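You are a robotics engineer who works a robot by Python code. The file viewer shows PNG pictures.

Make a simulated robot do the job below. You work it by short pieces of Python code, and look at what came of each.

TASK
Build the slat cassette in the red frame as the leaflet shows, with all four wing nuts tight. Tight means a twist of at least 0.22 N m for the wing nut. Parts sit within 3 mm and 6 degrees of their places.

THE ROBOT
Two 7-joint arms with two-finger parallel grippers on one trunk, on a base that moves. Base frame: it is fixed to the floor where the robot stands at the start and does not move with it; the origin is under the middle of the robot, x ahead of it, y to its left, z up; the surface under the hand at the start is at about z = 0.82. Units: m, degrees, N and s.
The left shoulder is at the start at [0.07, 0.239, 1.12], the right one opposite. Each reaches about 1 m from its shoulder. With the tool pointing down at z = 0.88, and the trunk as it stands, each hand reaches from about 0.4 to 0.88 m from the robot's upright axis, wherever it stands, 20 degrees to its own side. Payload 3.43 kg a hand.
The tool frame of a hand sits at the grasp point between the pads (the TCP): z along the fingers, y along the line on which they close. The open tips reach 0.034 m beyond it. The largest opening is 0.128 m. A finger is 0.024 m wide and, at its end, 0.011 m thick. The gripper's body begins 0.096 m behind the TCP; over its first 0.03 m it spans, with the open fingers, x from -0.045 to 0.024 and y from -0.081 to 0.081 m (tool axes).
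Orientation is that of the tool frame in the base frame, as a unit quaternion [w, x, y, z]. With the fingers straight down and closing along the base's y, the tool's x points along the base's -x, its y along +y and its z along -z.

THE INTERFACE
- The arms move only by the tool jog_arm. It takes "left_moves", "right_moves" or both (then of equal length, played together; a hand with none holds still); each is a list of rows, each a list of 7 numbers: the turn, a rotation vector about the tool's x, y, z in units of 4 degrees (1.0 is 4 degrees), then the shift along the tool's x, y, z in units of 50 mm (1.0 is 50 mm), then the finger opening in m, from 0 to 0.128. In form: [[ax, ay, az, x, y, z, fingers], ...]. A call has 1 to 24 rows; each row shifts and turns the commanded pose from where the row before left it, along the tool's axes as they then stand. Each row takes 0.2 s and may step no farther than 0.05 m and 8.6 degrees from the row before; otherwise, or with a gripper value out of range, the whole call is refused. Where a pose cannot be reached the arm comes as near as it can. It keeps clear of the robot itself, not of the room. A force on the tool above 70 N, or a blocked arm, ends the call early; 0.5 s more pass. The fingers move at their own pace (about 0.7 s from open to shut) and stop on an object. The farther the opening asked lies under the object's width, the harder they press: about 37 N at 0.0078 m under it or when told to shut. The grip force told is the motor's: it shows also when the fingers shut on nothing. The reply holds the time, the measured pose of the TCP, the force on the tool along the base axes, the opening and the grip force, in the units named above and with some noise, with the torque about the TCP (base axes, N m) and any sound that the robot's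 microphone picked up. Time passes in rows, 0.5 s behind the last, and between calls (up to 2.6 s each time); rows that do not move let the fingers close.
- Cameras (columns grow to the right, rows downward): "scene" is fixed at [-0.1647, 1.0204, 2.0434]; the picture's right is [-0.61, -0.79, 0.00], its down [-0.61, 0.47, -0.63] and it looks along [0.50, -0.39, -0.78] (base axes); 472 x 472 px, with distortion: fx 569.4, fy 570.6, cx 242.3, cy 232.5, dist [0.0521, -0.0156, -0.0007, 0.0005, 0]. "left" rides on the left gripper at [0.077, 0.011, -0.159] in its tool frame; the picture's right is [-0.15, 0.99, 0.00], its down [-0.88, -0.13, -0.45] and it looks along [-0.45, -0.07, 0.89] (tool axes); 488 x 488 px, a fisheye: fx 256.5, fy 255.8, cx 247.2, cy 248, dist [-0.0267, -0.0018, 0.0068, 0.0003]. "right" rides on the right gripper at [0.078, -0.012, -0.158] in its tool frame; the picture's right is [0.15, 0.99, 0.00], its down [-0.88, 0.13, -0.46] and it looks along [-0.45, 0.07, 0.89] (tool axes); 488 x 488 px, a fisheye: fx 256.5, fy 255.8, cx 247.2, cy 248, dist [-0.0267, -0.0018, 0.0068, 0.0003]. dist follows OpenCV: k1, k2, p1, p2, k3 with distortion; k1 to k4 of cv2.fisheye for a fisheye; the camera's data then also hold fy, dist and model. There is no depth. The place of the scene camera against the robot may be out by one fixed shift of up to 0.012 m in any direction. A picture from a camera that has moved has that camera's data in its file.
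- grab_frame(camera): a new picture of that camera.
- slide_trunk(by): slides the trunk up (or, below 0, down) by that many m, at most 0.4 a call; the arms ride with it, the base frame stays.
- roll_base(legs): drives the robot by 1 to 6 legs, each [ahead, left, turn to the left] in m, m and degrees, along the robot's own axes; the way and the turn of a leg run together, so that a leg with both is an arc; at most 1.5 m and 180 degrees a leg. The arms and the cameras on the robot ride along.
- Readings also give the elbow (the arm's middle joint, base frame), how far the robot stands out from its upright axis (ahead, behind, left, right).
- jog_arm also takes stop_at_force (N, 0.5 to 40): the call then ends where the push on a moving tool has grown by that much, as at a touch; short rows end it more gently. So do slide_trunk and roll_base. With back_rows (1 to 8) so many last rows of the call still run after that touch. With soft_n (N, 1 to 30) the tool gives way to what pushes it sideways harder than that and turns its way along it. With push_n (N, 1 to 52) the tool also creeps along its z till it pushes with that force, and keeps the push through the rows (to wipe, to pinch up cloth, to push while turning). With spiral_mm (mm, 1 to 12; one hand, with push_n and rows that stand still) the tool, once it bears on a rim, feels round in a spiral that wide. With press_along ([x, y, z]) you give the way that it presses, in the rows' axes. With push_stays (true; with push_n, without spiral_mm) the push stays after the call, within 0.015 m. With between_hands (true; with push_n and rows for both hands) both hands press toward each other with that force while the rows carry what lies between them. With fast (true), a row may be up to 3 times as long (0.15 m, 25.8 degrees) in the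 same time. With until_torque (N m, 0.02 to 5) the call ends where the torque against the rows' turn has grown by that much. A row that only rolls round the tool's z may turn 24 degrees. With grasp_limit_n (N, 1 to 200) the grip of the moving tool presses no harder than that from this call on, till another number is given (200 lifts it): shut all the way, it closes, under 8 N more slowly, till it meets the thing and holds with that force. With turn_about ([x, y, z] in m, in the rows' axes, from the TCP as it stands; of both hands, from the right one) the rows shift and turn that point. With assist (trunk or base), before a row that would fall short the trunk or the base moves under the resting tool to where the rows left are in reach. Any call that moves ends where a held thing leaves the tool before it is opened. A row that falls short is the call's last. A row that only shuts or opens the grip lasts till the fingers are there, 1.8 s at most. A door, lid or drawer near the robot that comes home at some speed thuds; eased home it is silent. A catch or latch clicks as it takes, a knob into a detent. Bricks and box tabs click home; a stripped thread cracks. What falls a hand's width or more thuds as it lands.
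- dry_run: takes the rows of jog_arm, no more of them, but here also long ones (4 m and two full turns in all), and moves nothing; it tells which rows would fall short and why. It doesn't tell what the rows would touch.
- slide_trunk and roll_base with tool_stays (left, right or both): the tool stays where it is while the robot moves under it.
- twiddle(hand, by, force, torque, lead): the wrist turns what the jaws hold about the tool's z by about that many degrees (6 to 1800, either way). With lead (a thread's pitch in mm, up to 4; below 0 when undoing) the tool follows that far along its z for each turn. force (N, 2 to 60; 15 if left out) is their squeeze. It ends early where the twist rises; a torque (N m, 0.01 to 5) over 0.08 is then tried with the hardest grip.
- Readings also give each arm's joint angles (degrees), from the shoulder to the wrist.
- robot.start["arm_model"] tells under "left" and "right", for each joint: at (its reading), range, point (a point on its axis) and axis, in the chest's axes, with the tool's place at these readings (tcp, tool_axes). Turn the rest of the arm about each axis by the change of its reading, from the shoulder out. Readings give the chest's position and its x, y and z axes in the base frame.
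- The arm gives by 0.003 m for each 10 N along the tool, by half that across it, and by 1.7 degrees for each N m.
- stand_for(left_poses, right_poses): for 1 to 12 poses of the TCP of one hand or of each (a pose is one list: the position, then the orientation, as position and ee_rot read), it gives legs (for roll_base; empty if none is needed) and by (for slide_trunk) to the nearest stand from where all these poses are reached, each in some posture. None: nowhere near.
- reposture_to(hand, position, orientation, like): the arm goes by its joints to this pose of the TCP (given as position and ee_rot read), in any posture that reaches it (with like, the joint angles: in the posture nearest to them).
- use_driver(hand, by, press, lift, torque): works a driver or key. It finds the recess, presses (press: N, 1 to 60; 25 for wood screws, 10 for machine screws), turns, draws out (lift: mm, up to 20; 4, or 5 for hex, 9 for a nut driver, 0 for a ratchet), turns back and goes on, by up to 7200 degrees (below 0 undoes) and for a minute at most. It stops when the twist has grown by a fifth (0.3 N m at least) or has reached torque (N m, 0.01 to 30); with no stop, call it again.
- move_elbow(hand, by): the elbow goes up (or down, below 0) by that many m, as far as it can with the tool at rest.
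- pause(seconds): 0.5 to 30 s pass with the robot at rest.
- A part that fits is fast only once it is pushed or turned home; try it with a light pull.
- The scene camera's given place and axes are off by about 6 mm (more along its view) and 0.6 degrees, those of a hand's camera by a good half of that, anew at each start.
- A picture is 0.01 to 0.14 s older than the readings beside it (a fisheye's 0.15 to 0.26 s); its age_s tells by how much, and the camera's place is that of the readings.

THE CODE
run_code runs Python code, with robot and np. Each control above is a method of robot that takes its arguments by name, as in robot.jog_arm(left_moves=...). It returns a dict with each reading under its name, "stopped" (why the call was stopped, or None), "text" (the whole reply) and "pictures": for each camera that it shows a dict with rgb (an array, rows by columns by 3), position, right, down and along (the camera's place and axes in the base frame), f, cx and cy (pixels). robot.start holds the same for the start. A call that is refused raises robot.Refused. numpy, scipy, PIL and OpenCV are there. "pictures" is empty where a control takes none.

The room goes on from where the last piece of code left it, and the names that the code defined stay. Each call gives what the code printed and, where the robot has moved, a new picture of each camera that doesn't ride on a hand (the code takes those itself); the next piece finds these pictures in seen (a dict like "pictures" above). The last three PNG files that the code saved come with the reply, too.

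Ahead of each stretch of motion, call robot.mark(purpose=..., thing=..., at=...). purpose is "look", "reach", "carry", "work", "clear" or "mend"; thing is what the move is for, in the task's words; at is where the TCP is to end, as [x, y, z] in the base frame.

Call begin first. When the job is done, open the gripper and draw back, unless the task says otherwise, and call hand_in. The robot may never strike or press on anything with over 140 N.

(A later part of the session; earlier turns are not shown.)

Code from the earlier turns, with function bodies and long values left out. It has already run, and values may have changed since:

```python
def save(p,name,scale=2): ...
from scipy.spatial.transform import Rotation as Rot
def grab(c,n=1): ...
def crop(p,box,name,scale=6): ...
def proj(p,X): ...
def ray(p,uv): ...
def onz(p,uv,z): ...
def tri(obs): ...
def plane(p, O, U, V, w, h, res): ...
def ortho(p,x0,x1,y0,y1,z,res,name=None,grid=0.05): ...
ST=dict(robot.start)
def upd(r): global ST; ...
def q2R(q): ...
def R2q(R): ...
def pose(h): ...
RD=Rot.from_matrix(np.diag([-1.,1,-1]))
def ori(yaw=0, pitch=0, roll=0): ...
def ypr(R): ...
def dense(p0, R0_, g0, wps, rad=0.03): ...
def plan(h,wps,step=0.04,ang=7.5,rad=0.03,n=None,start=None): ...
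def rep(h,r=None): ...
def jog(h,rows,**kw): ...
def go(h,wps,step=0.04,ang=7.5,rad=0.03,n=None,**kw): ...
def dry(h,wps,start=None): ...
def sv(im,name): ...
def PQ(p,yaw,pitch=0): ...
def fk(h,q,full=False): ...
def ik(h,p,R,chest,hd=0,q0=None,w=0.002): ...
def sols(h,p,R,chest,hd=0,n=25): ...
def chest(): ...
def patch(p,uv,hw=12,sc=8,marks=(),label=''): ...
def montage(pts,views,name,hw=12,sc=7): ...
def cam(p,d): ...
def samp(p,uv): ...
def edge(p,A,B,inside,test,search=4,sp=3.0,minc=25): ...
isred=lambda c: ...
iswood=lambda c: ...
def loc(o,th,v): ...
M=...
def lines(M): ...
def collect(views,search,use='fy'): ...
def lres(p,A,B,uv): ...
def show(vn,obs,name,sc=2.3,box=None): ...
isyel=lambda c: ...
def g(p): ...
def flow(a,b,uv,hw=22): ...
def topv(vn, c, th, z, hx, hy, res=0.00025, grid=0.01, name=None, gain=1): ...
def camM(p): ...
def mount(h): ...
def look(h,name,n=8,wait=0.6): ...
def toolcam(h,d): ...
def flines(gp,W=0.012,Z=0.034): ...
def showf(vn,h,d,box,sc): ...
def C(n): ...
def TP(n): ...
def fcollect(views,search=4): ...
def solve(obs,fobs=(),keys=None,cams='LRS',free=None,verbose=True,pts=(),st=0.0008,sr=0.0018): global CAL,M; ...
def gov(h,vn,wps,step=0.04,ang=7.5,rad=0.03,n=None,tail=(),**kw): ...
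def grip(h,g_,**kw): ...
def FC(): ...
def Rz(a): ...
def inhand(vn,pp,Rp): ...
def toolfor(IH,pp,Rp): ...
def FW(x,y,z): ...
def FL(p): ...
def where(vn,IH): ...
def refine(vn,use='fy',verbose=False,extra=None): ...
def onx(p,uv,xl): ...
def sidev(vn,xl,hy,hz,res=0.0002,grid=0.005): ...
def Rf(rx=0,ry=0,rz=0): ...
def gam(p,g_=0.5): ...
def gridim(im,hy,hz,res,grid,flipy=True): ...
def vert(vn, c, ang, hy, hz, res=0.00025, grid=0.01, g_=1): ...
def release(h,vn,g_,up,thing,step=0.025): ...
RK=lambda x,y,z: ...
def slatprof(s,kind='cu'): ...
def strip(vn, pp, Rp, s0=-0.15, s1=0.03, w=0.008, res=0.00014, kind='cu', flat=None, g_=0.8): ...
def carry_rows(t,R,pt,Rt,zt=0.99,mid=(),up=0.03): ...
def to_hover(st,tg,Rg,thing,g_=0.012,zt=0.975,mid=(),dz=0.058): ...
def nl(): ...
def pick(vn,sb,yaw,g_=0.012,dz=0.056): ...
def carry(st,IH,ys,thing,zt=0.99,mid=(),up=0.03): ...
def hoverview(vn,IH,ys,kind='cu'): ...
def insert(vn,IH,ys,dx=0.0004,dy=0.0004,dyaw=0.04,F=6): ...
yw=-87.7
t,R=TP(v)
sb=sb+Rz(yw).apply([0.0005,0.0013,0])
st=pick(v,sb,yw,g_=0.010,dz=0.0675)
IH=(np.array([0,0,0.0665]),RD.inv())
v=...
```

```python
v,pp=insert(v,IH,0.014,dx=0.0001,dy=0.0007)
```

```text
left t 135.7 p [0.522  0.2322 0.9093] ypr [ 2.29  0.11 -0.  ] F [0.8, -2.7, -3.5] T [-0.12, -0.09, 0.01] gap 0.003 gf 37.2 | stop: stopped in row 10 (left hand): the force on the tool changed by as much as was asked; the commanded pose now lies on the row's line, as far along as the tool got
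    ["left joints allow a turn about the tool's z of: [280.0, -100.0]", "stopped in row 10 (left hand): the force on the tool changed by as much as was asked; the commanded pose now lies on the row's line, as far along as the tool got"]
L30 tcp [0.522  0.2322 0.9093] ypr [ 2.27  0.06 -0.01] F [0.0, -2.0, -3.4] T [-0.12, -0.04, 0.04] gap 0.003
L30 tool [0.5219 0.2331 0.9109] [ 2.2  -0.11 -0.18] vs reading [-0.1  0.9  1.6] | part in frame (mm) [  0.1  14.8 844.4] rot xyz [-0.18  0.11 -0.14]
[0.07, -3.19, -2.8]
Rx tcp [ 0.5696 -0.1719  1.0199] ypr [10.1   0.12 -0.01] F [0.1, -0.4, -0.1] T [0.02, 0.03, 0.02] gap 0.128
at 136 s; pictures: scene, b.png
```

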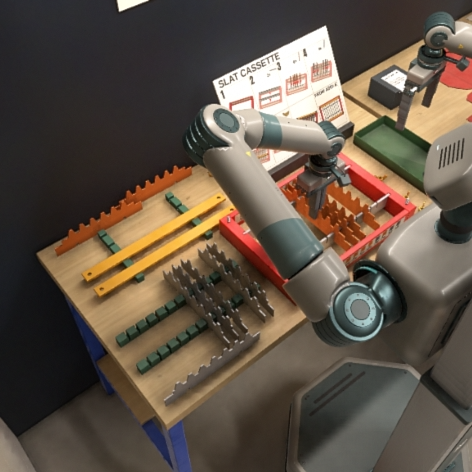

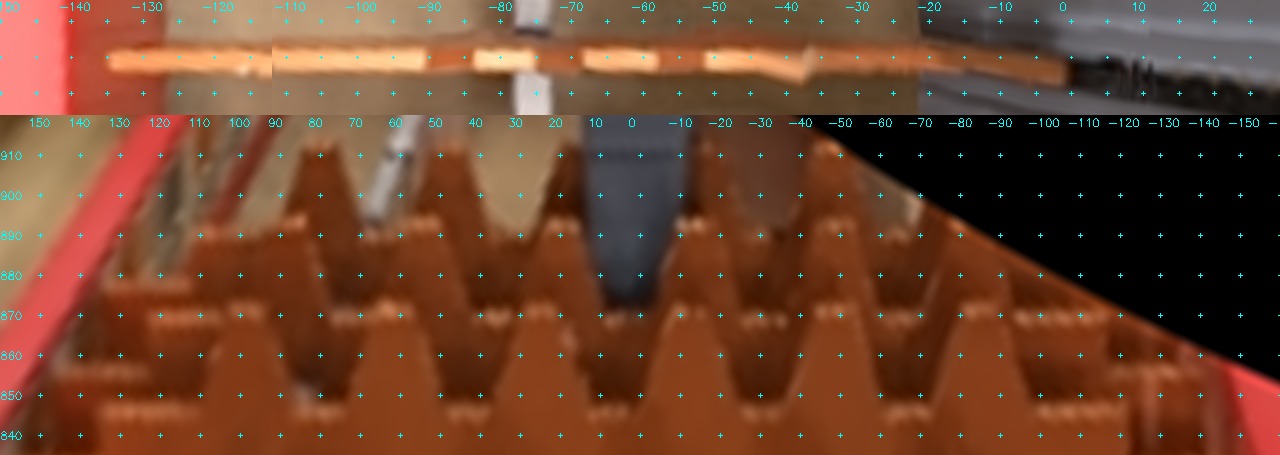

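```python
sv(np.vstack([vert(u,(0.8745,0.6),2.3,(-0.05,0.26),(0.81,0.895),0.00024) for u in ('L28','L3')]+[vert(u,(0.898,0.6),2.3,(-0.25,0.06),(0.81,0.895),0.00024) for u in ('L5','S0')]),'a.png')
sv(np.vstack([np.hstack([topv(u,(0.9,0.6),2.3,z,(-0.075,-0.015),(0.085,0.14),0.00017,0.005)[:350,:320] for u in ('L2','L3','L12','L28')]) for z in(0.835,0.84,0.845)]),'b.png')
```

```text
at 136 s; pictures: a.png, b.png
```

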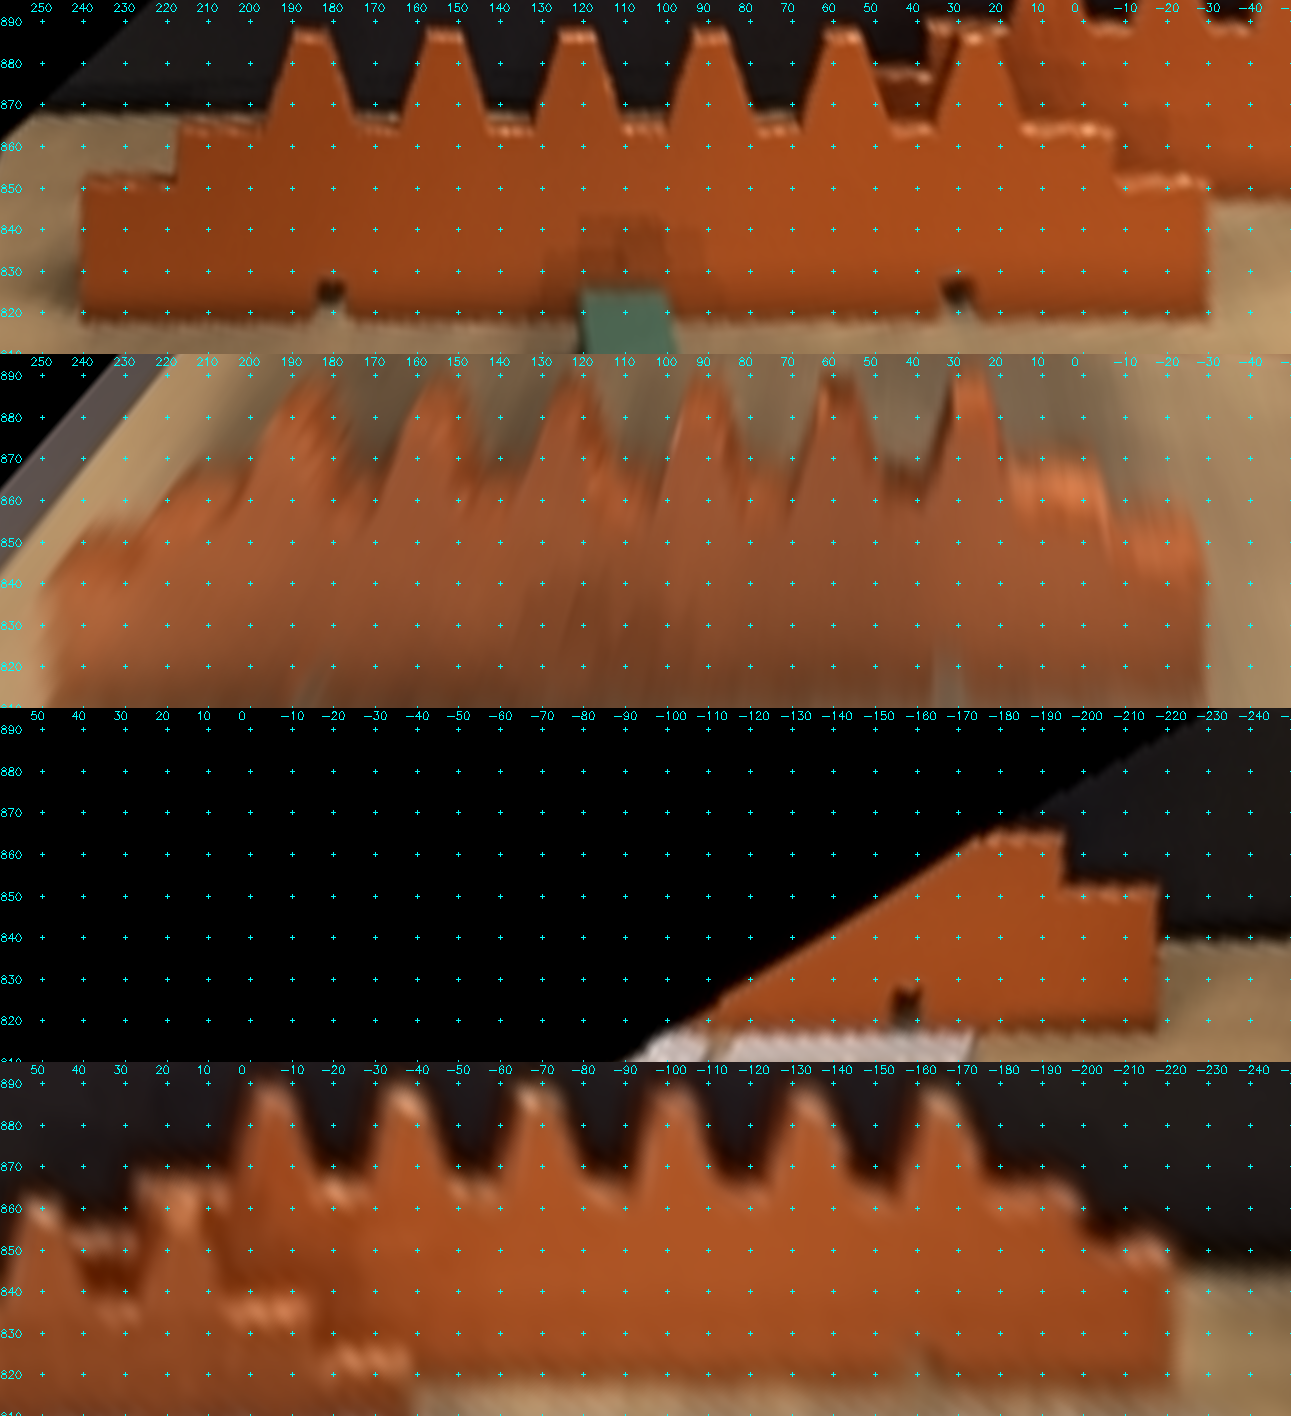

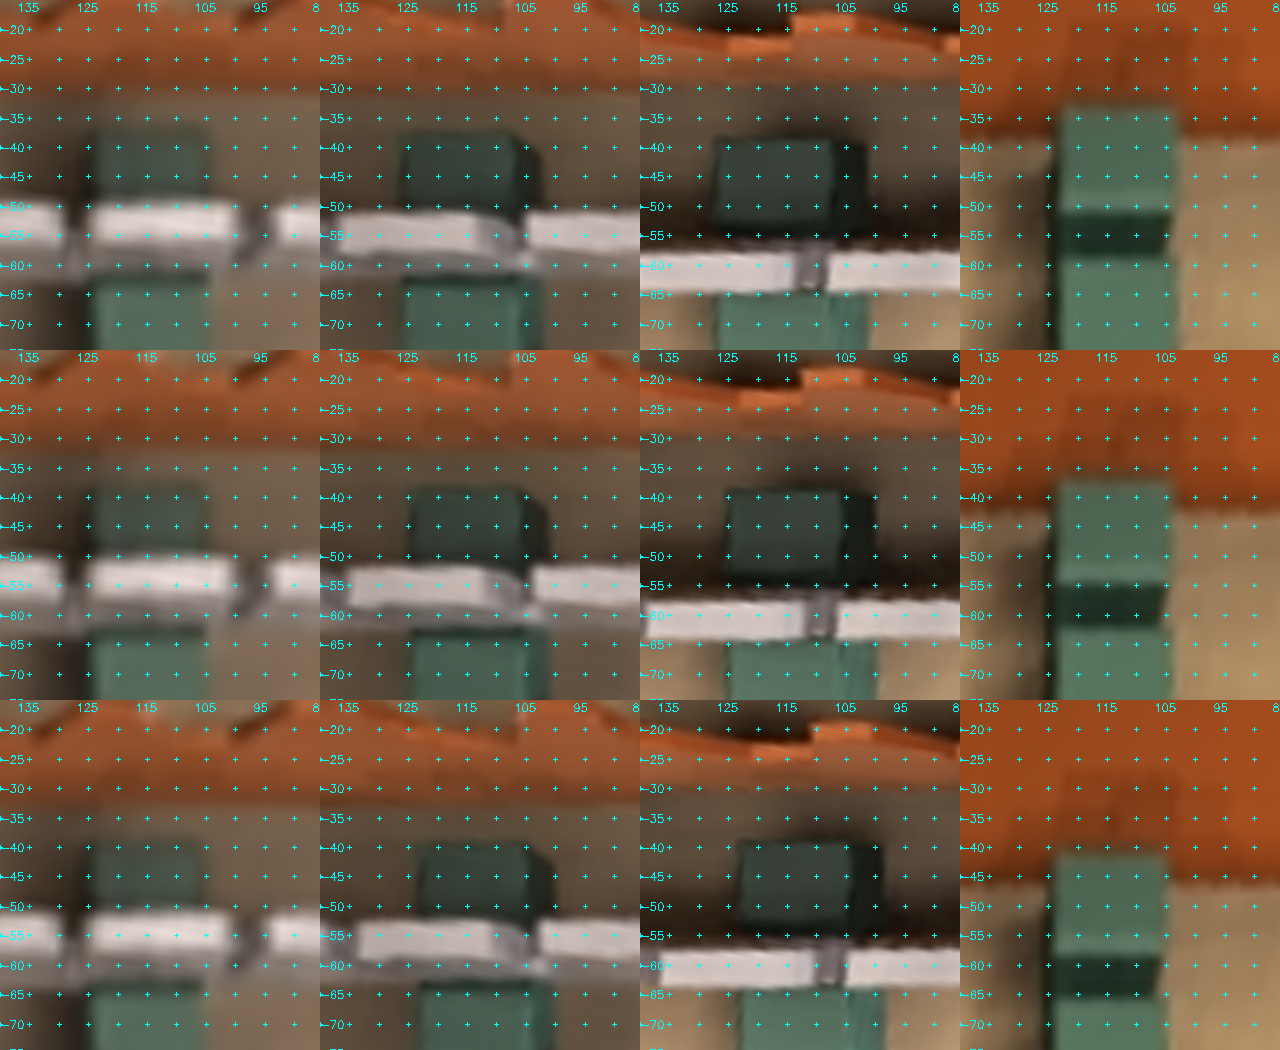

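```python
WL=lambda x,y,z: loc((0.9,0.6),2.3,[x,y,z])
def lean(phi,hd=2.3): return Rz(hd)*Rot.from_euler('y',-phi,degrees=True)*Rz(-hd)
def wallgap(rows,st):
    p,R=st; best=1
    for r_ in rows:
        p=p+R.apply(np.array(r_[3:6])*0.05); R=R*Rot.from_rotvec(np.radians(np.array(r_[:3])*4))
        P=np.array([[x,y,z] for x in(-0.045,0.024) for y in(-0.064,0.064) for z in(-0.096,-0.16)]+[[x,y*(r_[6]/2+0.011),0.034] for x in(-.012,.012) for y in(-1,1)]+[[0.11,y,-0.17] for y in(-0.02,0.04)])
        best=min(best,0.030-loc((0,0),-2.3,p+R.apply(P)-[0.9,0.6,0])[:,0].max())
    return round(best,4)
st=release('left',v,0.010,0.047,'copper slat')
sb=WL(-0.0243,0.105,0.8195); yw=-87.7; Rg=lean(10)*ori(yw)
tg=sb+[0,0,0.080]-Rg.apply([0,0,0.034])
robot.mark(purpose='reach',thing='copper slat near the wall',at=[round(float(u),4) for u in tg-[0,0,0.048]])
rows=plan('left',[(np.array([0.54,0.26,0.975]),ori(-4),0.014),([0.70,0.57,0.98],ori(-80)),(tg+[-0.035,-0.01,0.04],Rg),(tg,Rg)],step=0.045,rad=0.05,start=st)
print(len(rows),wallgap(rows,st),robot.dry_run(left_moves=rows)['text'])
jog('left',rows)
v=nl(); look('left',v,wait=0.7); refine(v); t,R=TP(v); print(t,ypr(R),t-globals()[v]['tcp'],'tips',loc((0,0),-2.3,t+R.apply([0,0,0.034])-[0.9,0.6,0])); save(globals()[v],'b.png',1.8)
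sv(strip(v,sb,Rz(yw),w=0.012),'a.png')
```

```text
left t 137.6 p [0.5235 0.2339 0.9573] ypr [2.29 0.12 0.11] F [0.2, -0.5, -0.9] T [-0.01, 0.0, 0.01] gap 0.0098 gf 0.0 | stop: None
    ["left joints allow a turn about the tool's z of: [280.0, -110.0]"]
17 0.0138 every row is in reach
left t 142.4 p [0.8653 0.7061 0.9374] ypr [-87.37  -0.25  10.23] F [0.2, -0.4, -0.2] T [0.0, 0.01, 0.01] gap 0.0134 gf 0.1 | stop: None
    ["left joints allow a turn about the tool's z of: [100.0, -240.0]"]
L31 tcp [0.8653 0.706  0.9373] ypr [-87.43  -0.31  10.35] F [0.2, 0.2, 0.2] T [0.0, 0.02, 0.0] gap 0.0134
[0.86488719 0.70373363 0.93743744] [-87.41  -0.28  10.34] [-0.00041281 -0.00226637  0.00013744] tips [-0.02481729  0.10525509  0.90399047]
at 143 s; pictures: scene, b.png, a.png
```

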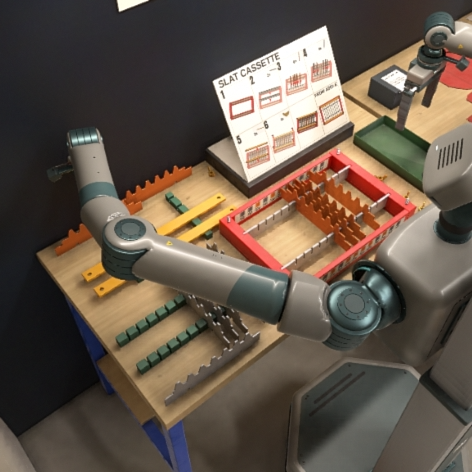

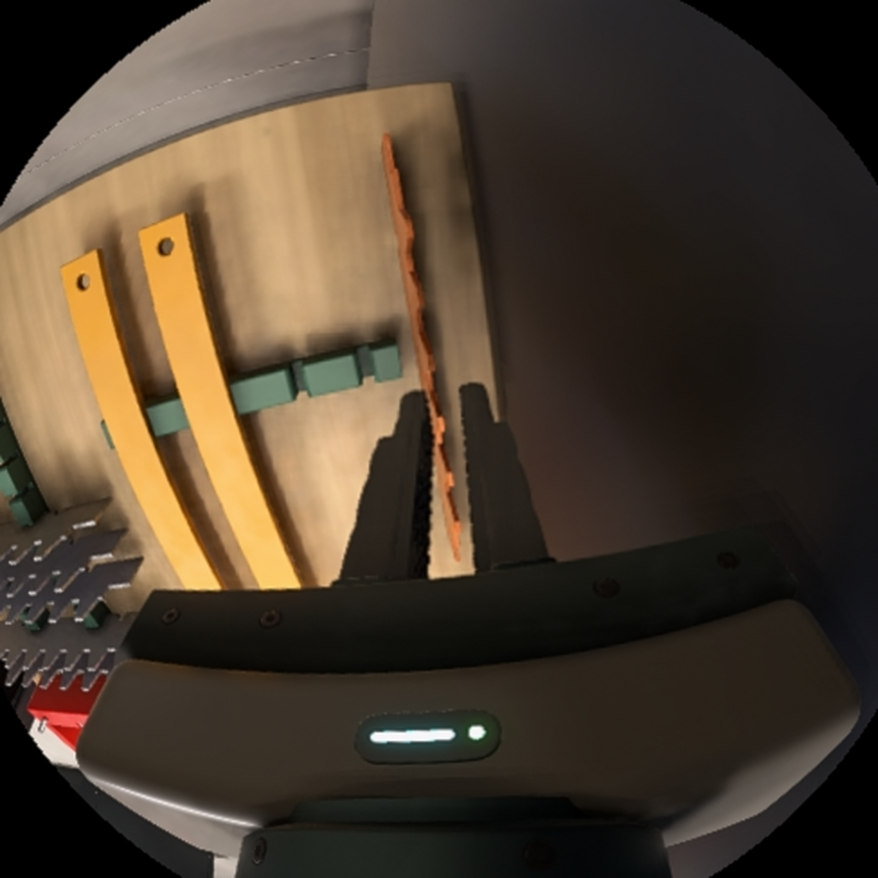

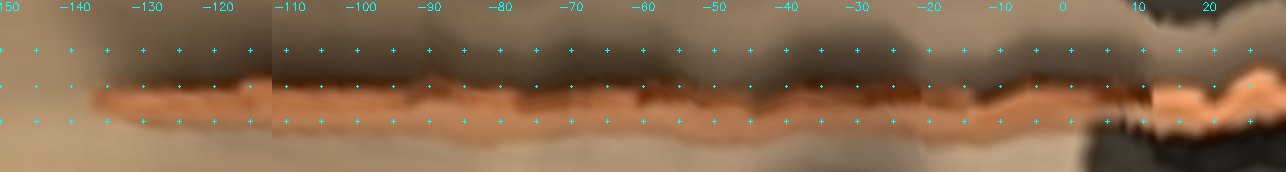

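```python
sb=sb+Rz(yw).apply([-0.0017,-0.002,0])
def leanpick(vn,sb,phi,a,g_,yw=-87.7):
    Rg=lean(phi)*ori(yw); zt=Rg.apply([0,0,1.]); t,R=TP(vn)
    p1=sb+[0,0,0.074]-zt*0.034; p2=sb+[0,0,0.060]-zt*0.034; p3=sb-zt*(a+0.034)
    rows=plan('left',[(p1,Rg),(p2,Rg),(p3,Rg)],step=0.005,rad=0.004,start=(t,R)); print('wall gap',wallgap(rows,(t,R)))
    r=jog('left',rows,stop_at_force=4)
    if not r['stopped']: grip('left',0.0)
    return p3,Rg
st=leanpick(v,sb,10,0.033,0.014)
v=nl(); look('left',v,wait=0.5); refine(v); t,R=TP(v); print(t,ypr(R)); save(globals()[v],'b.png',1.8)
IH=(np.array([0,0,0.067]),RD.inv()); sv(strip(v,t+R.apply(IH[0]),R*IH[1]),'a.png')
```

```text
wall gap 0.0152
left t 146.0 p [0.8581 0.7064 0.8858] ypr [-87.8   -0.05   9.98] F [0.1, 0.1, -0.6] T [-0.03, 0.02, -0.01] gap 0.0134 gf 0.0 | stop: None
    ["left joints allow a turn about the tool's z of: [100.0, -240.0]"]
left t 146.6 p [0.8581 0.7059 0.8859] ypr [-87.71  -0.12  10.07] F [1.1, 0.0, 0.9] T [0.03, -0.12, 0.0] gap 0.003 gf 36.7 | stop: None
    ["left joints allow a turn about the tool's z of: [100.0, -240.0]"]
L32 tcp [0.8576 0.7062 0.8861] ypr [-87.73  -0.19  10.22] F [1.2, 0.8, -0.1] T [0.01, -0.08, 0.04] gap 0.003
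[0.857437   0.70523446 0.8863707 ] [-87.52  -0.02  10.31]
at 147 s; pictures: scene, b.png, a.png
```

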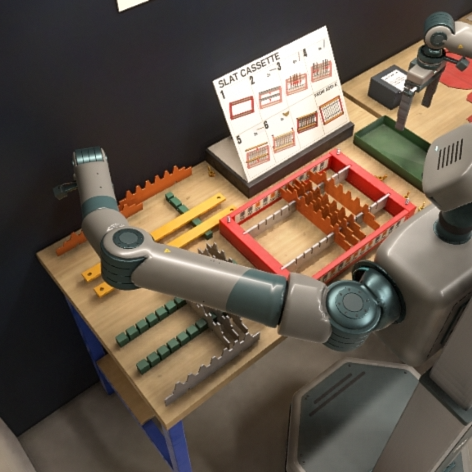

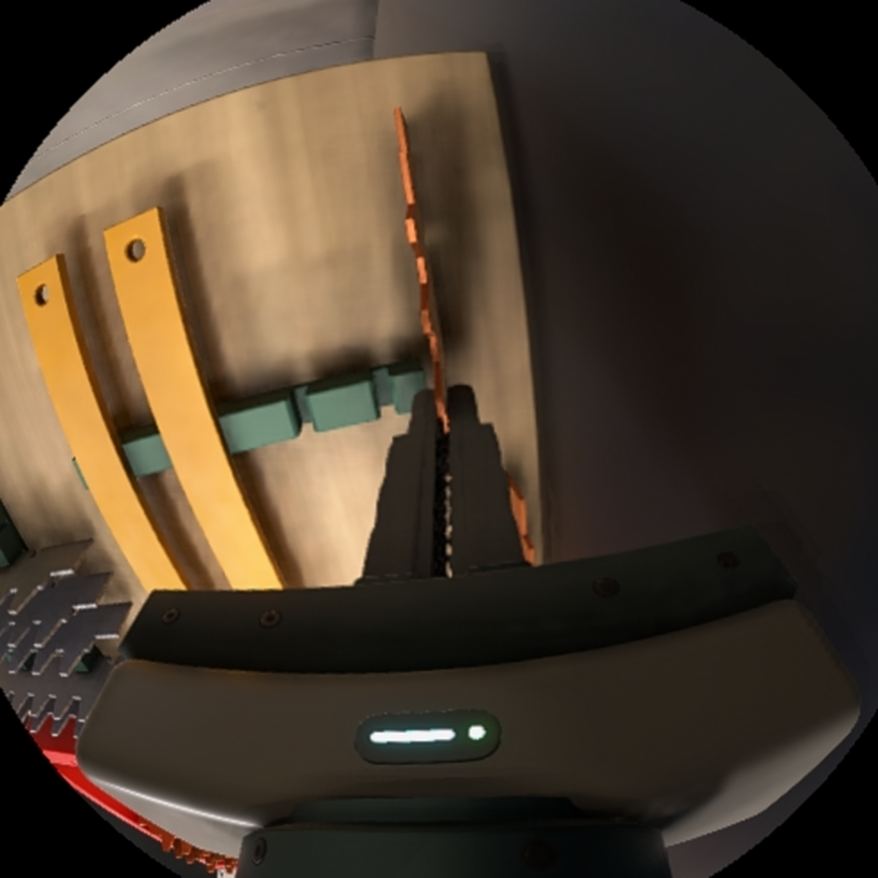

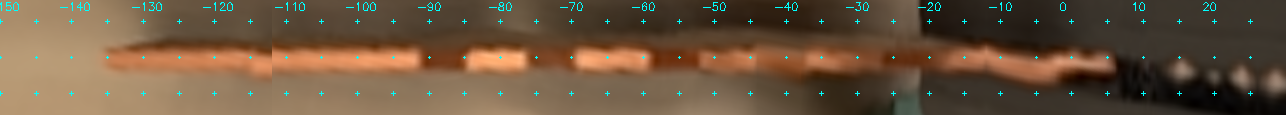

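```python
def carry2(st,IH,ys,thing,mids,zt=1.0,up=0.045):
    t,R=st; pt,Rt=toolfor(IH,FW(0.0004,ys+0.0004,0.8835),Rf())
    robot.mark(purpose='carry',thing=thing,at=[round(float(u),4) for u in pt-[0,0,0.038]])
    b=pt.copy();b[2]=zt
    rows=plan('left',[(t+[0,0,up],R)],step=0.018,start=(t,R))+plan('left',[*mids,(b,Rt),(pt,Rt)],step=0.042,rad=0.04,start=(t+[0,0,up],R))
    d=robot.dry_run(left_moves=rows[:24])['text']; print(len(rows),d,'wall',wallgap(rows,st))
    if 'every row' in d: jog('left',rows)
carry2((t,R),IH,0.042,'copper slat',[([0.835,0.70,0.995],lean(7)*ori(-87.7)),([0.72,0.61,1.0],ori(-72))])
v=nl(); look('left',v,wait=0.8); hoverview(v,IH,0.042)
```

```text
21 every row is in reach wall 0.0224
left t 152.7 p [0.5193 0.2633 0.9501] ypr [ 1.95 -0.23  0.23] F [0.7, 0.0, -3.0] T [0.02, -0.01, 0.02] gap 0.003 gf 36.1 | stop: None
    ["left joints allow a turn about the tool's z of: [280.0, -120.0]"]
L33 tcp [0.5194 0.2634 0.9501] ypr [ 1.88 -0.31  0.14] F [0.5, -0.1, -3.3] T [0.0, 0.0, -0.01] gap 0.003
L33 tool [0.5188 0.2643 0.9516] [ 1.82 -0.39  0.05] vs reading [-0.6  0.9  1.5] | part in frame (mm) [ -2.1  46.4 884.6] rot xyz [ 0.05  0.38 -0.52]
at 154 s; pictures: scene, a.png
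```

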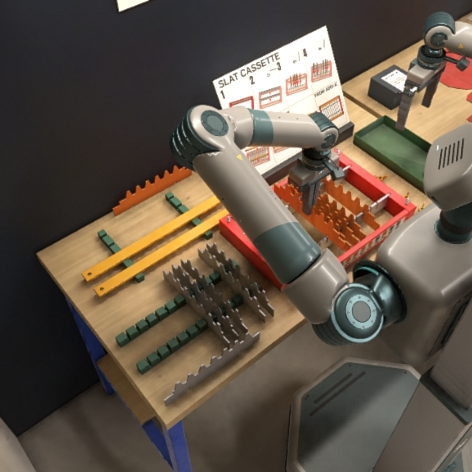

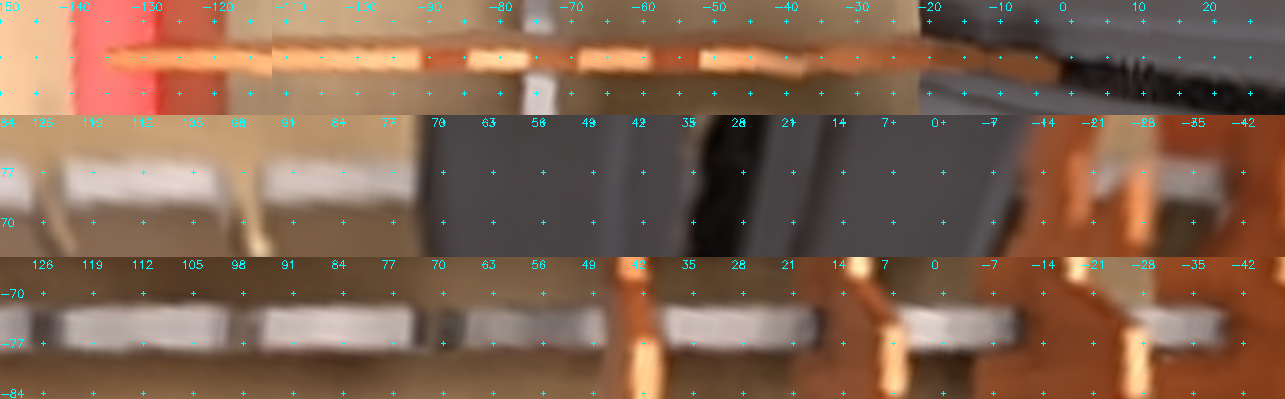

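```python
def insert(vn,IH,ys,dx=0.0004,dy=0.0004,dyaw=0.04,F=6,kind='cu',ss=None):
    t,R=TP(vn)
    p1,R1_=toolfor(IH,FW(dx,ys+dy,0.8805),Rf(0,0,dyaw)); p2=p1-[0,0,0.040]
    r=jog('left',plan('left',[(p1,R1_)],step=0.003,start=(t,R))+plan('left',[(p2,R1_)],step=0.005,rad=0,start=(p1,R1_)),stop_at_force=F)
    v=nl(); look('left',v,wait=0.5); refine(v); pp,Rp=where(v,IH); print(ST['left_mean force'])
    S_=grab('scene',6); globals()['Sx']=S_
    a=strip(v,pp,Rp,kind=kind); b=vert('Sx',FW(0,ys+0.0015,0),M['fth']-90,(-0.16,0.16),(0.835,0.925),0.00025); w=min(a.shape[1],b.shape[1]); sv(np.vstack([a[:,:w],b[:,:w]]),'b.png')
    return v,pp
v,pp=insert(v,IH,0.042,dx=0.0007,dy=0.0005)
```

```text
left t 156.7 p [0.5229 0.2595 0.9107] ypr [2.41 0.   0.11] F [0.6, 1.2, -2.7] T [0.04, 0.0, -0.09] gap 0.003 gf 36.7 | stop: stopped in row 12 (left hand): the force on the tool changed by as much as was asked; the commanded pose now lies on the row's line, as far along as the tool got
    ["left joints allow a turn about the tool's z of: [280.0, -110.0]", "stopped in row 12 (left hand): the force on the tool changed by as much as was asked; the commanded pose now lies on the row's line, as far along as the tool got"]
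L34 tcp [0.5229 0.2595 0.9107] ypr [2.44 0.07 0.17] F [0.3, 1.5, -2.9] T [0.04, 0.02, -0.08] gap 0.003
L34 tool [0.5215 0.2605 0.9114] [ 2.29 -0.13 -0.13] vs reading [-1.4  1.   0.7] | part in frame (mm) [  0.8  42.2 844.4] rot xyz [-0.13  0.13 -0.05]
[0.05, 0.99, -3.78]
at 157 s; pictures: scene, b.png
```

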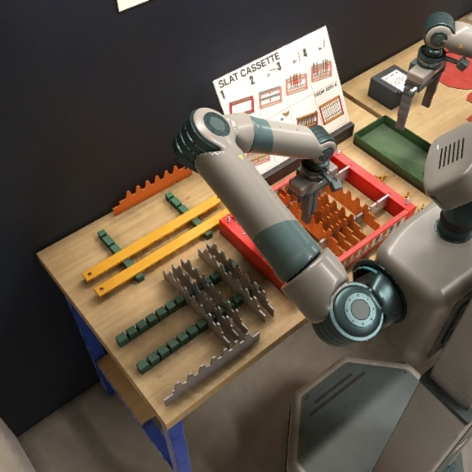

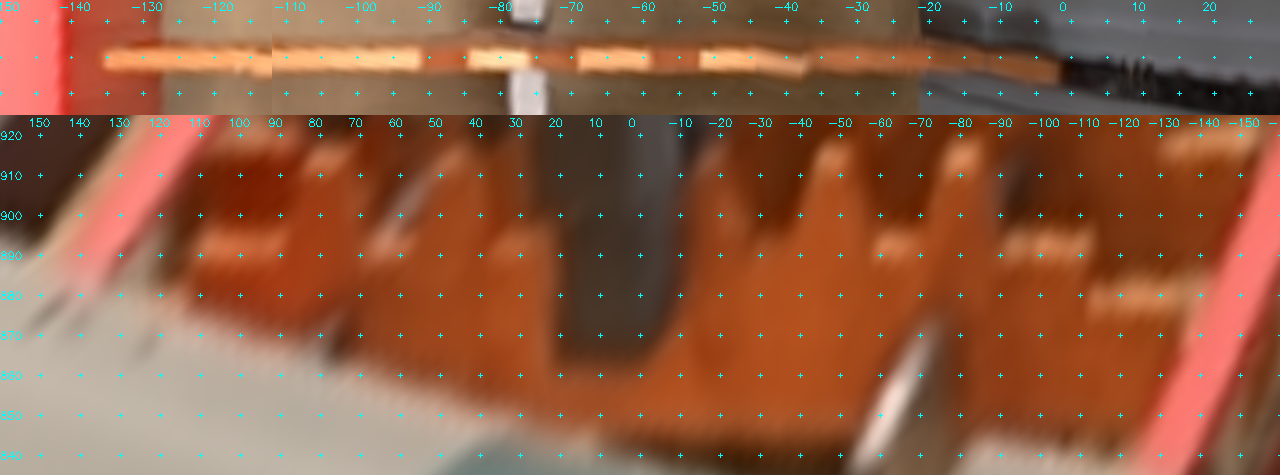

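```python
st=release('left',v,0.010,0.047,'copper slat')
sb=WL(-0.0013,-0.084,0.8195); yw=-87.7; Rg=lean(20)*ori(yw)
tg=sb+[0,0,0.080]-Rg.apply([0,0,0.034])
robot.mark(purpose='reach',thing='copper slat at the wall',at=[round(float(u),4) for u in tg-[0.01,0,0.052]])
rows=plan('left',[(np.array([0.535,0.28,0.975]),ori(-4),0.018),([0.68,0.47,0.98],lean(5)*ori(-70)),(tg+[-0.04,-0.002,0.035],Rg),(tg,Rg)],step=0.045,rad=0.05,start=st)
d=robot.dry_run(left_moves=rows)['text']; print(len(rows),wallgap(rows,st),d)
if 'every row' in d:
    jog('left',rows)
    v=nl(); look('left',v,wait=0.7); refine(v); t,R=TP(v); print(t,ypr(R),t-globals()[v]['tcp'],'tips',loc((0,0),-2.3,t+R.apply([0,0,0.034])-[0.9,0.6,0])); save(globals()[v],'b.png',1.8)
    sv(strip(v,sb,Rz(yw),w=0.012),'a.png'); topv(v,(0.9,0.6),2.3,0.8195,(-0.05,0.04),(-0.13,0.07),0.00016,0.005,name='c.png',gain=1.3)
```

```text
left t 158.7 p [0.5217 0.2602 0.9571] ypr [2.86 0.   0.11] F [0.8, -0.5, 0.0] T [-0.01, 0.01, 0.01] gap 0.0098 gf 0.0 | stop: None
    ["left joints allow a turn about the tool's z of: [280.0, -120.0]"]
16 0.0125 every row is in reach
left t 162.4 p [0.8887 0.5189 0.9328] ypr [-87.46   0.04  19.95] F [-0.2, 0.2, 0.3] T [0.02, -0.01, -0.01] gap 0.0176 gf 0.1 | stop: None
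    ["left joints allow a turn about the tool's z of: [120.0, -210.0]"]
L35 tcp [0.8889 0.5186 0.9323] ypr [-87.43  -0.07  20.06] F [0.4, 0.6, 0.4] T [0.02, -0.02, 0.02] gap 0.0176
[0.88871089 0.51754666 0.9310567 ] [-87.23   0.02  19.96] [-0.00018911 -0.00105334 -0.0012433 ] tips [-0.00298123 -0.08185193  0.89909966]
at 163 s; pictures: scene, b.png, a.png, c.png
```

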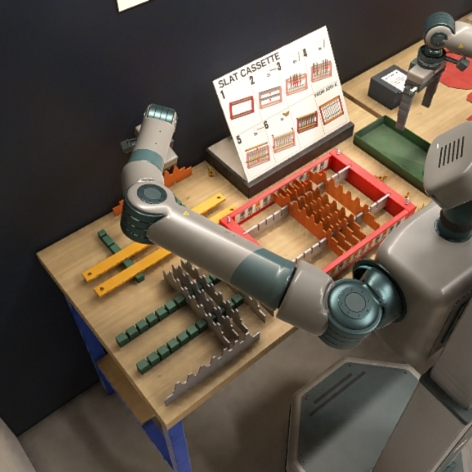

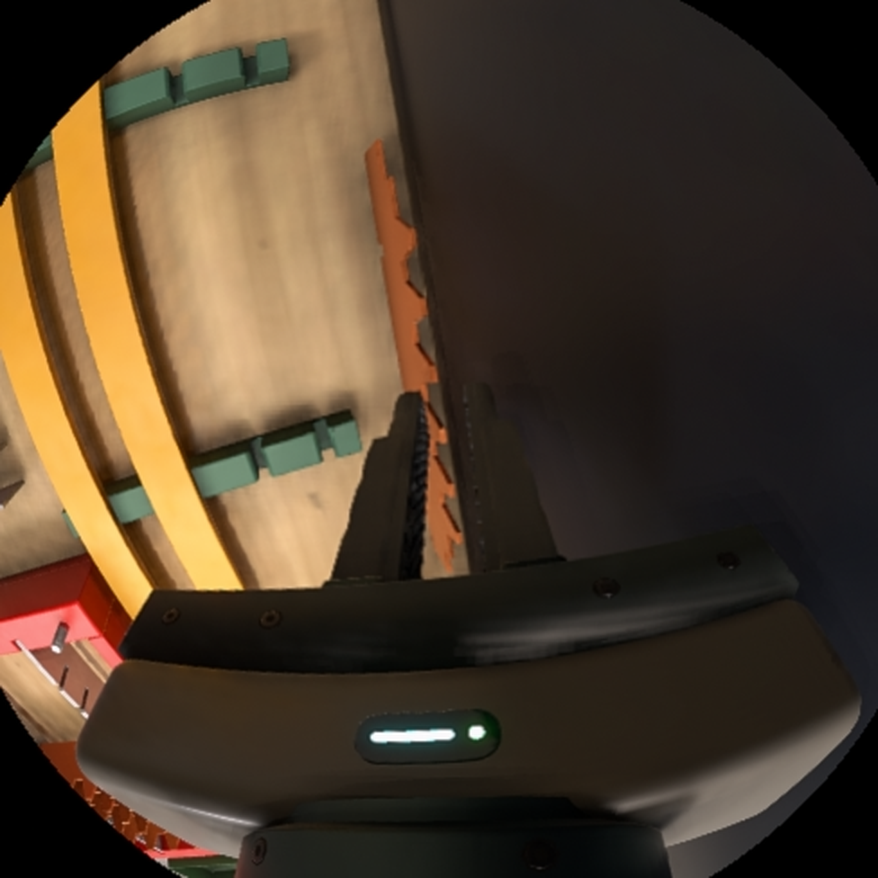

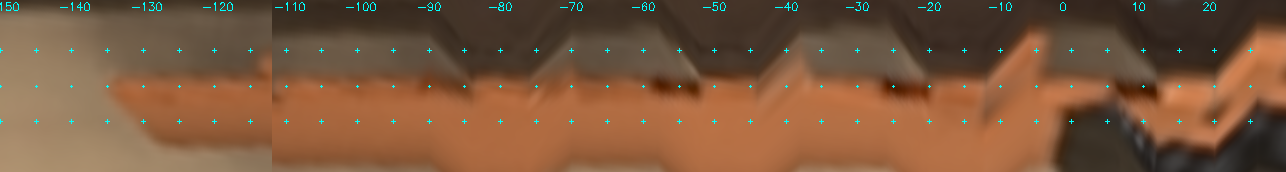

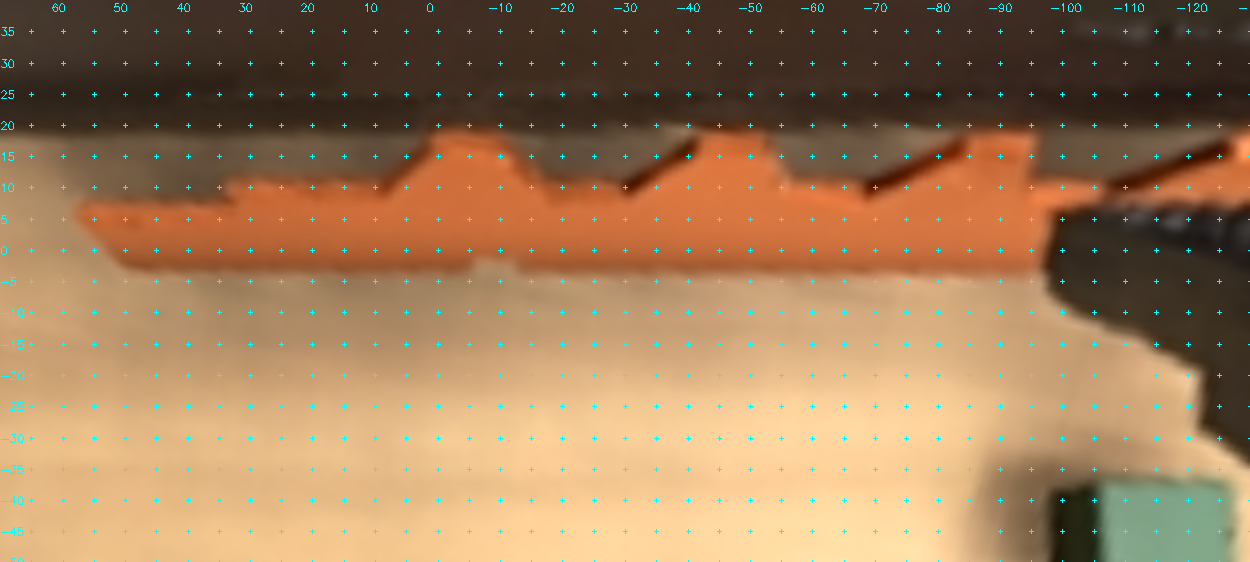

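```python
sb=WL(-0.0018,-0.084,0.8195)
st=leanpick(v,sb,20,0.030,0.018)
v=nl(); look('left',v,wait=0.5); refine(v); t,R=TP(v); print(t,ypr(R)); save(globals()[v],'b.png',1.8)
IH=(np.array([0,0,0.064]),RD.inv()); sv(strip(v,t+R.apply(IH[0]),R*IH[1]),'a.png')
```

```text
wall gap 0.013
left t 166.0 p [0.881  0.5142 0.8816] ypr [-87.78  -0.43  20.21] F [-1.0, 0.0, -0.2] T [0.01, -0.01, 0.0] gap 0.0179 gf 0.2 | stop: None
    ["left joints allow a turn about the tool's z of: [130.0, -210.0]"]
left t 166.5 p [0.881  0.5142 0.8815] ypr [-87.91  -0.62  20.21] F [-1.0, 1.2, 0.2] T [-0.02, 0.06, 0.02] gap 0.0027 gf 36.9 | stop: None
    ["left joints allow a turn about the tool's z of: [130.0, -210.0]"]
L36 tcp [0.8811 0.5142 0.8815] ypr [-87.96  -0.47  20.18] F [-0.6, 1.1, -0.1] T [-0.04, 0.04, -0.01] gap 0.0027
[0.87971774 0.51539375 0.88142428] [-87.86  -0.46  20.15]
at 167 s; pictures: scene, b.png, a.png
```

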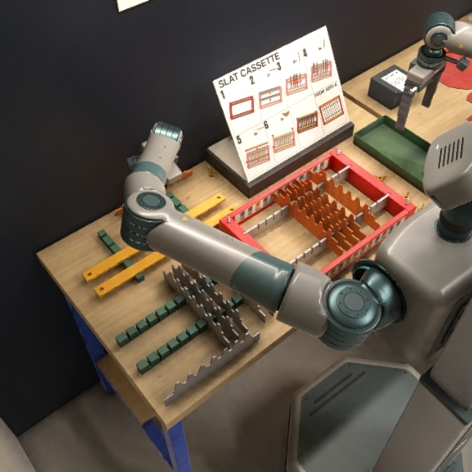

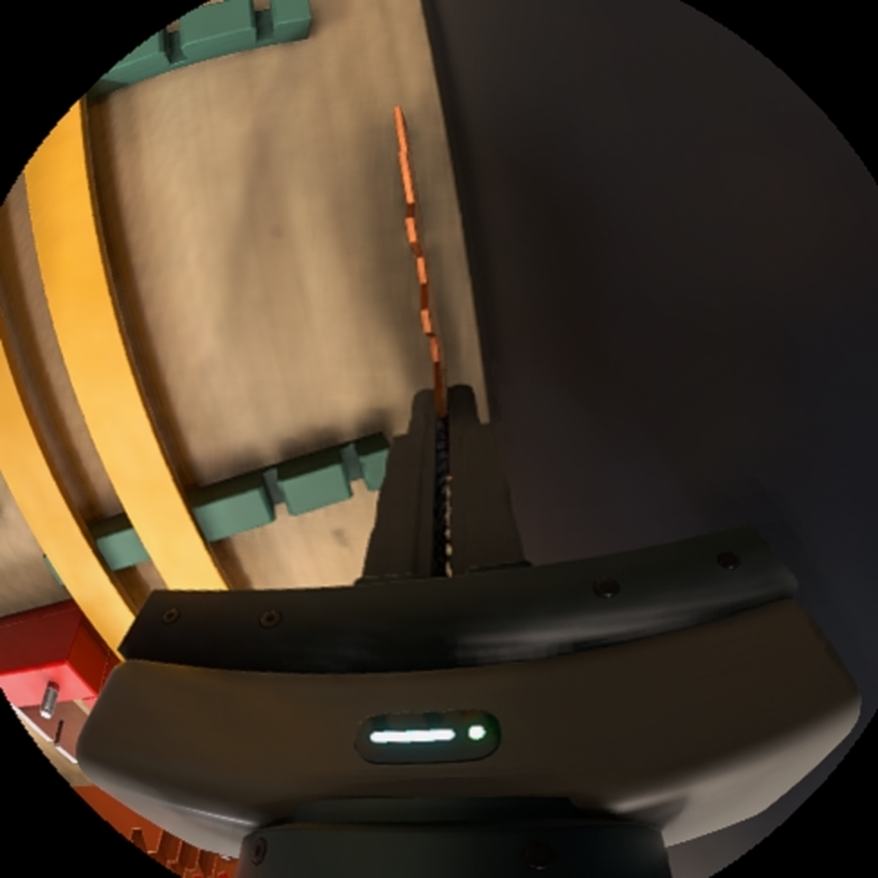

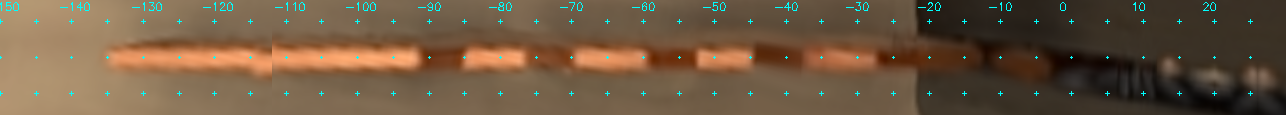

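```python
IH=(np.array([0.0007,0,0.066]),RD.inv())
carry2((t,R),IH,0.098,'copper slat',[([0.84,0.52,0.99],lean(15)*ori(-87.7)),([0.71,0.50,1.0],ori(-78))])
v=nl(); look('left',v,wait=0.8); hoverview(v,IH,0.098)
```

```text
22 every row is in reach wall 0.0266
left t 172.0 p [0.5199 0.3162 0.9497] ypr [ 2.41  0.23 -0.  ] F [-0.1, 0.1, -4.5] T [-0.02, -0.03, 0.04] gap 0.0027 gf 37.0 | stop: None
    ["left joints allow a turn about the tool's z of: [270.0, -110.0]"]
L37 tcp [0.5199 0.316  0.9494] ypr [ 2.31  0.08 -0.01] F [-1.3, 0.6, -3.7] T [-0.04, 0.01, -0.04] gap 0.0027
L37 tool [0.5191 0.3154 0.9496] [ 2.2   0.05 -0.14] vs reading [-0.8 -0.6  0.2] | part in frame (mm) [  0.1  97.2 883.6] rot xyz [-0.14 -0.05 -0.14]
at 173 s; pictures: scene, a.png
```

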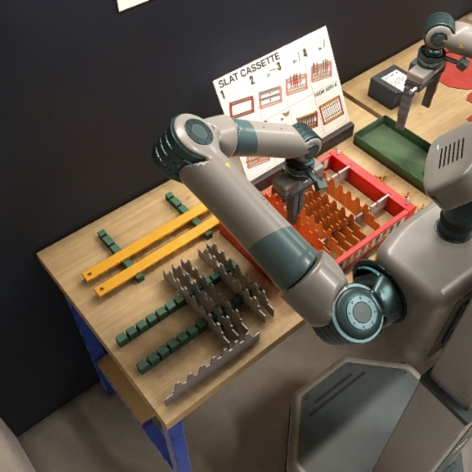

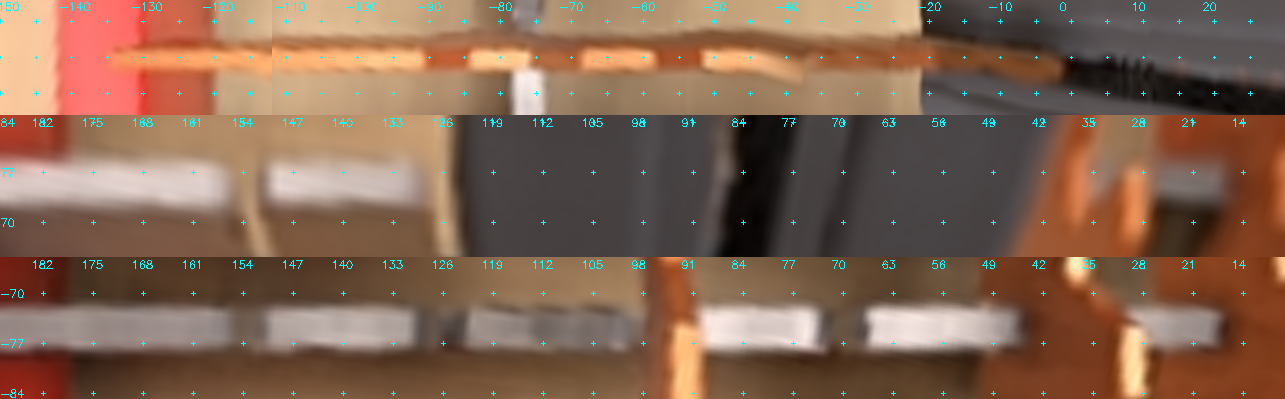

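```python
v,pp=insert(v,IH,0.098,dx=0.0004,dy=0.0005)
```

```text
left t 175.8 p [0.5209 0.3165 0.911 ] ypr [2.29 0.12 0.11] F [-0.2, 0.1, -3.7] T [0.02, 0.04, 0.01] gap 0.0027 gf 37.4 | stop: stopped in row 11 (left hand): the force on the tool changed by as much as was asked; the commanded pose now lies on the row's line, as far along as the tool got
    ["left joints allow a turn about the tool's z of: [270.0, -100.0]", "stopped in row 11 (left hand): the force on the tool changed by as much as was asked; the commanded pose now lies on the row's line, as far along as the tool got"]
L38 tcp [0.521  0.3168 0.911 ] ypr [ 2.33 -0.12  0.  ] F [-2.3, -0.7, -4.1] T [-0.01, 0.08, 0.0] gap 0.0027
L38 tool [0.5193 0.3166 0.9101] [ 2.19 -0.18 -0.18] vs reading [-1.7 -0.2 -0.9] | part in frame (mm) [  0.1  98.3 844.1] rot xyz [-0.18  0.18 -0.15]
[-1.49, -0.46, -3.71]
at 176 s; pictures: scene, b.png
```

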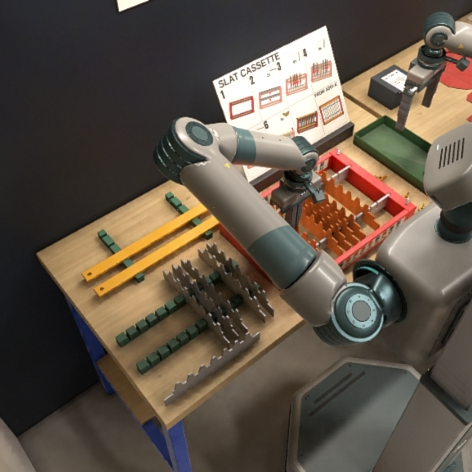

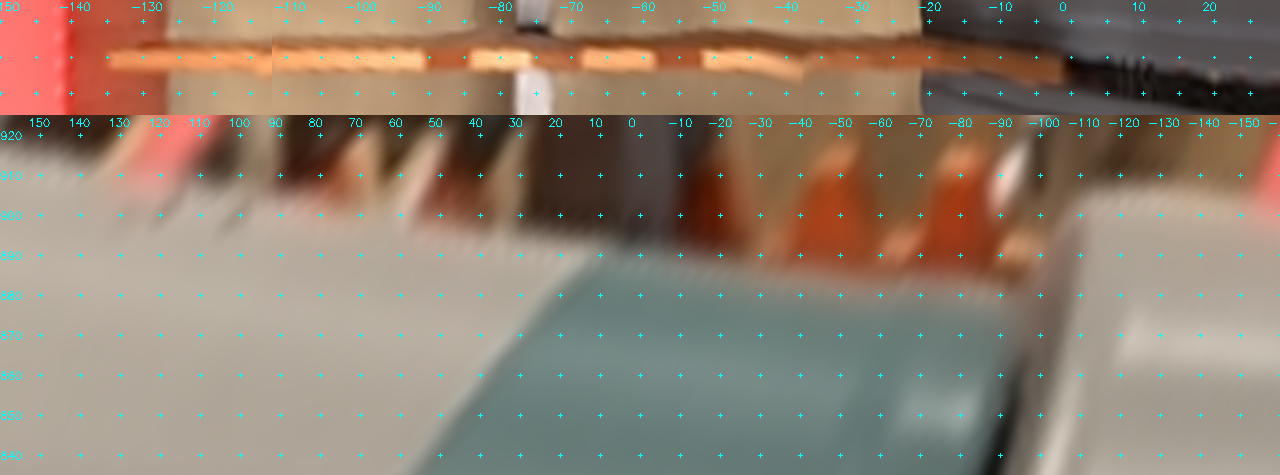

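```python
sv(np.vstack([vert('L21',RK(-0.005,-0.003,0)[:2],2.3-90,(-0.16,0.16),(0.82,0.90),0.00025),vert('L17',RK(-0.005,-0.1215,0)[:2],2.3-90,(-0.16,0.16),(0.82,0.90),0.00025),
 vert('L21',RK(-0.159,0.05,0)[:2],2.3-1,(-0.16,0.16),(0.815,0.895),0.00025),vert('L18',RK(-0.159,0.05,0)[:2],2.3-1,(-0.16,0.16),(0.815,0.895),0.00025)]),'a.png')
sv(np.vstack([topv(u,(0.5,0.65),2.3,0.8195,(-0.185,-0.135),(-0.11,0.21),0.00025) for u in('L17','L18','L21','L0')]),'b.png')
topv('L17',(0.5,0.65),2.3,0.8905,(-0.11,0.1),(-0.17,0.05),0.00022,0.01,name='c.png')
```

```text
at 176 s; pictures: a.png, b.png, c.png
```

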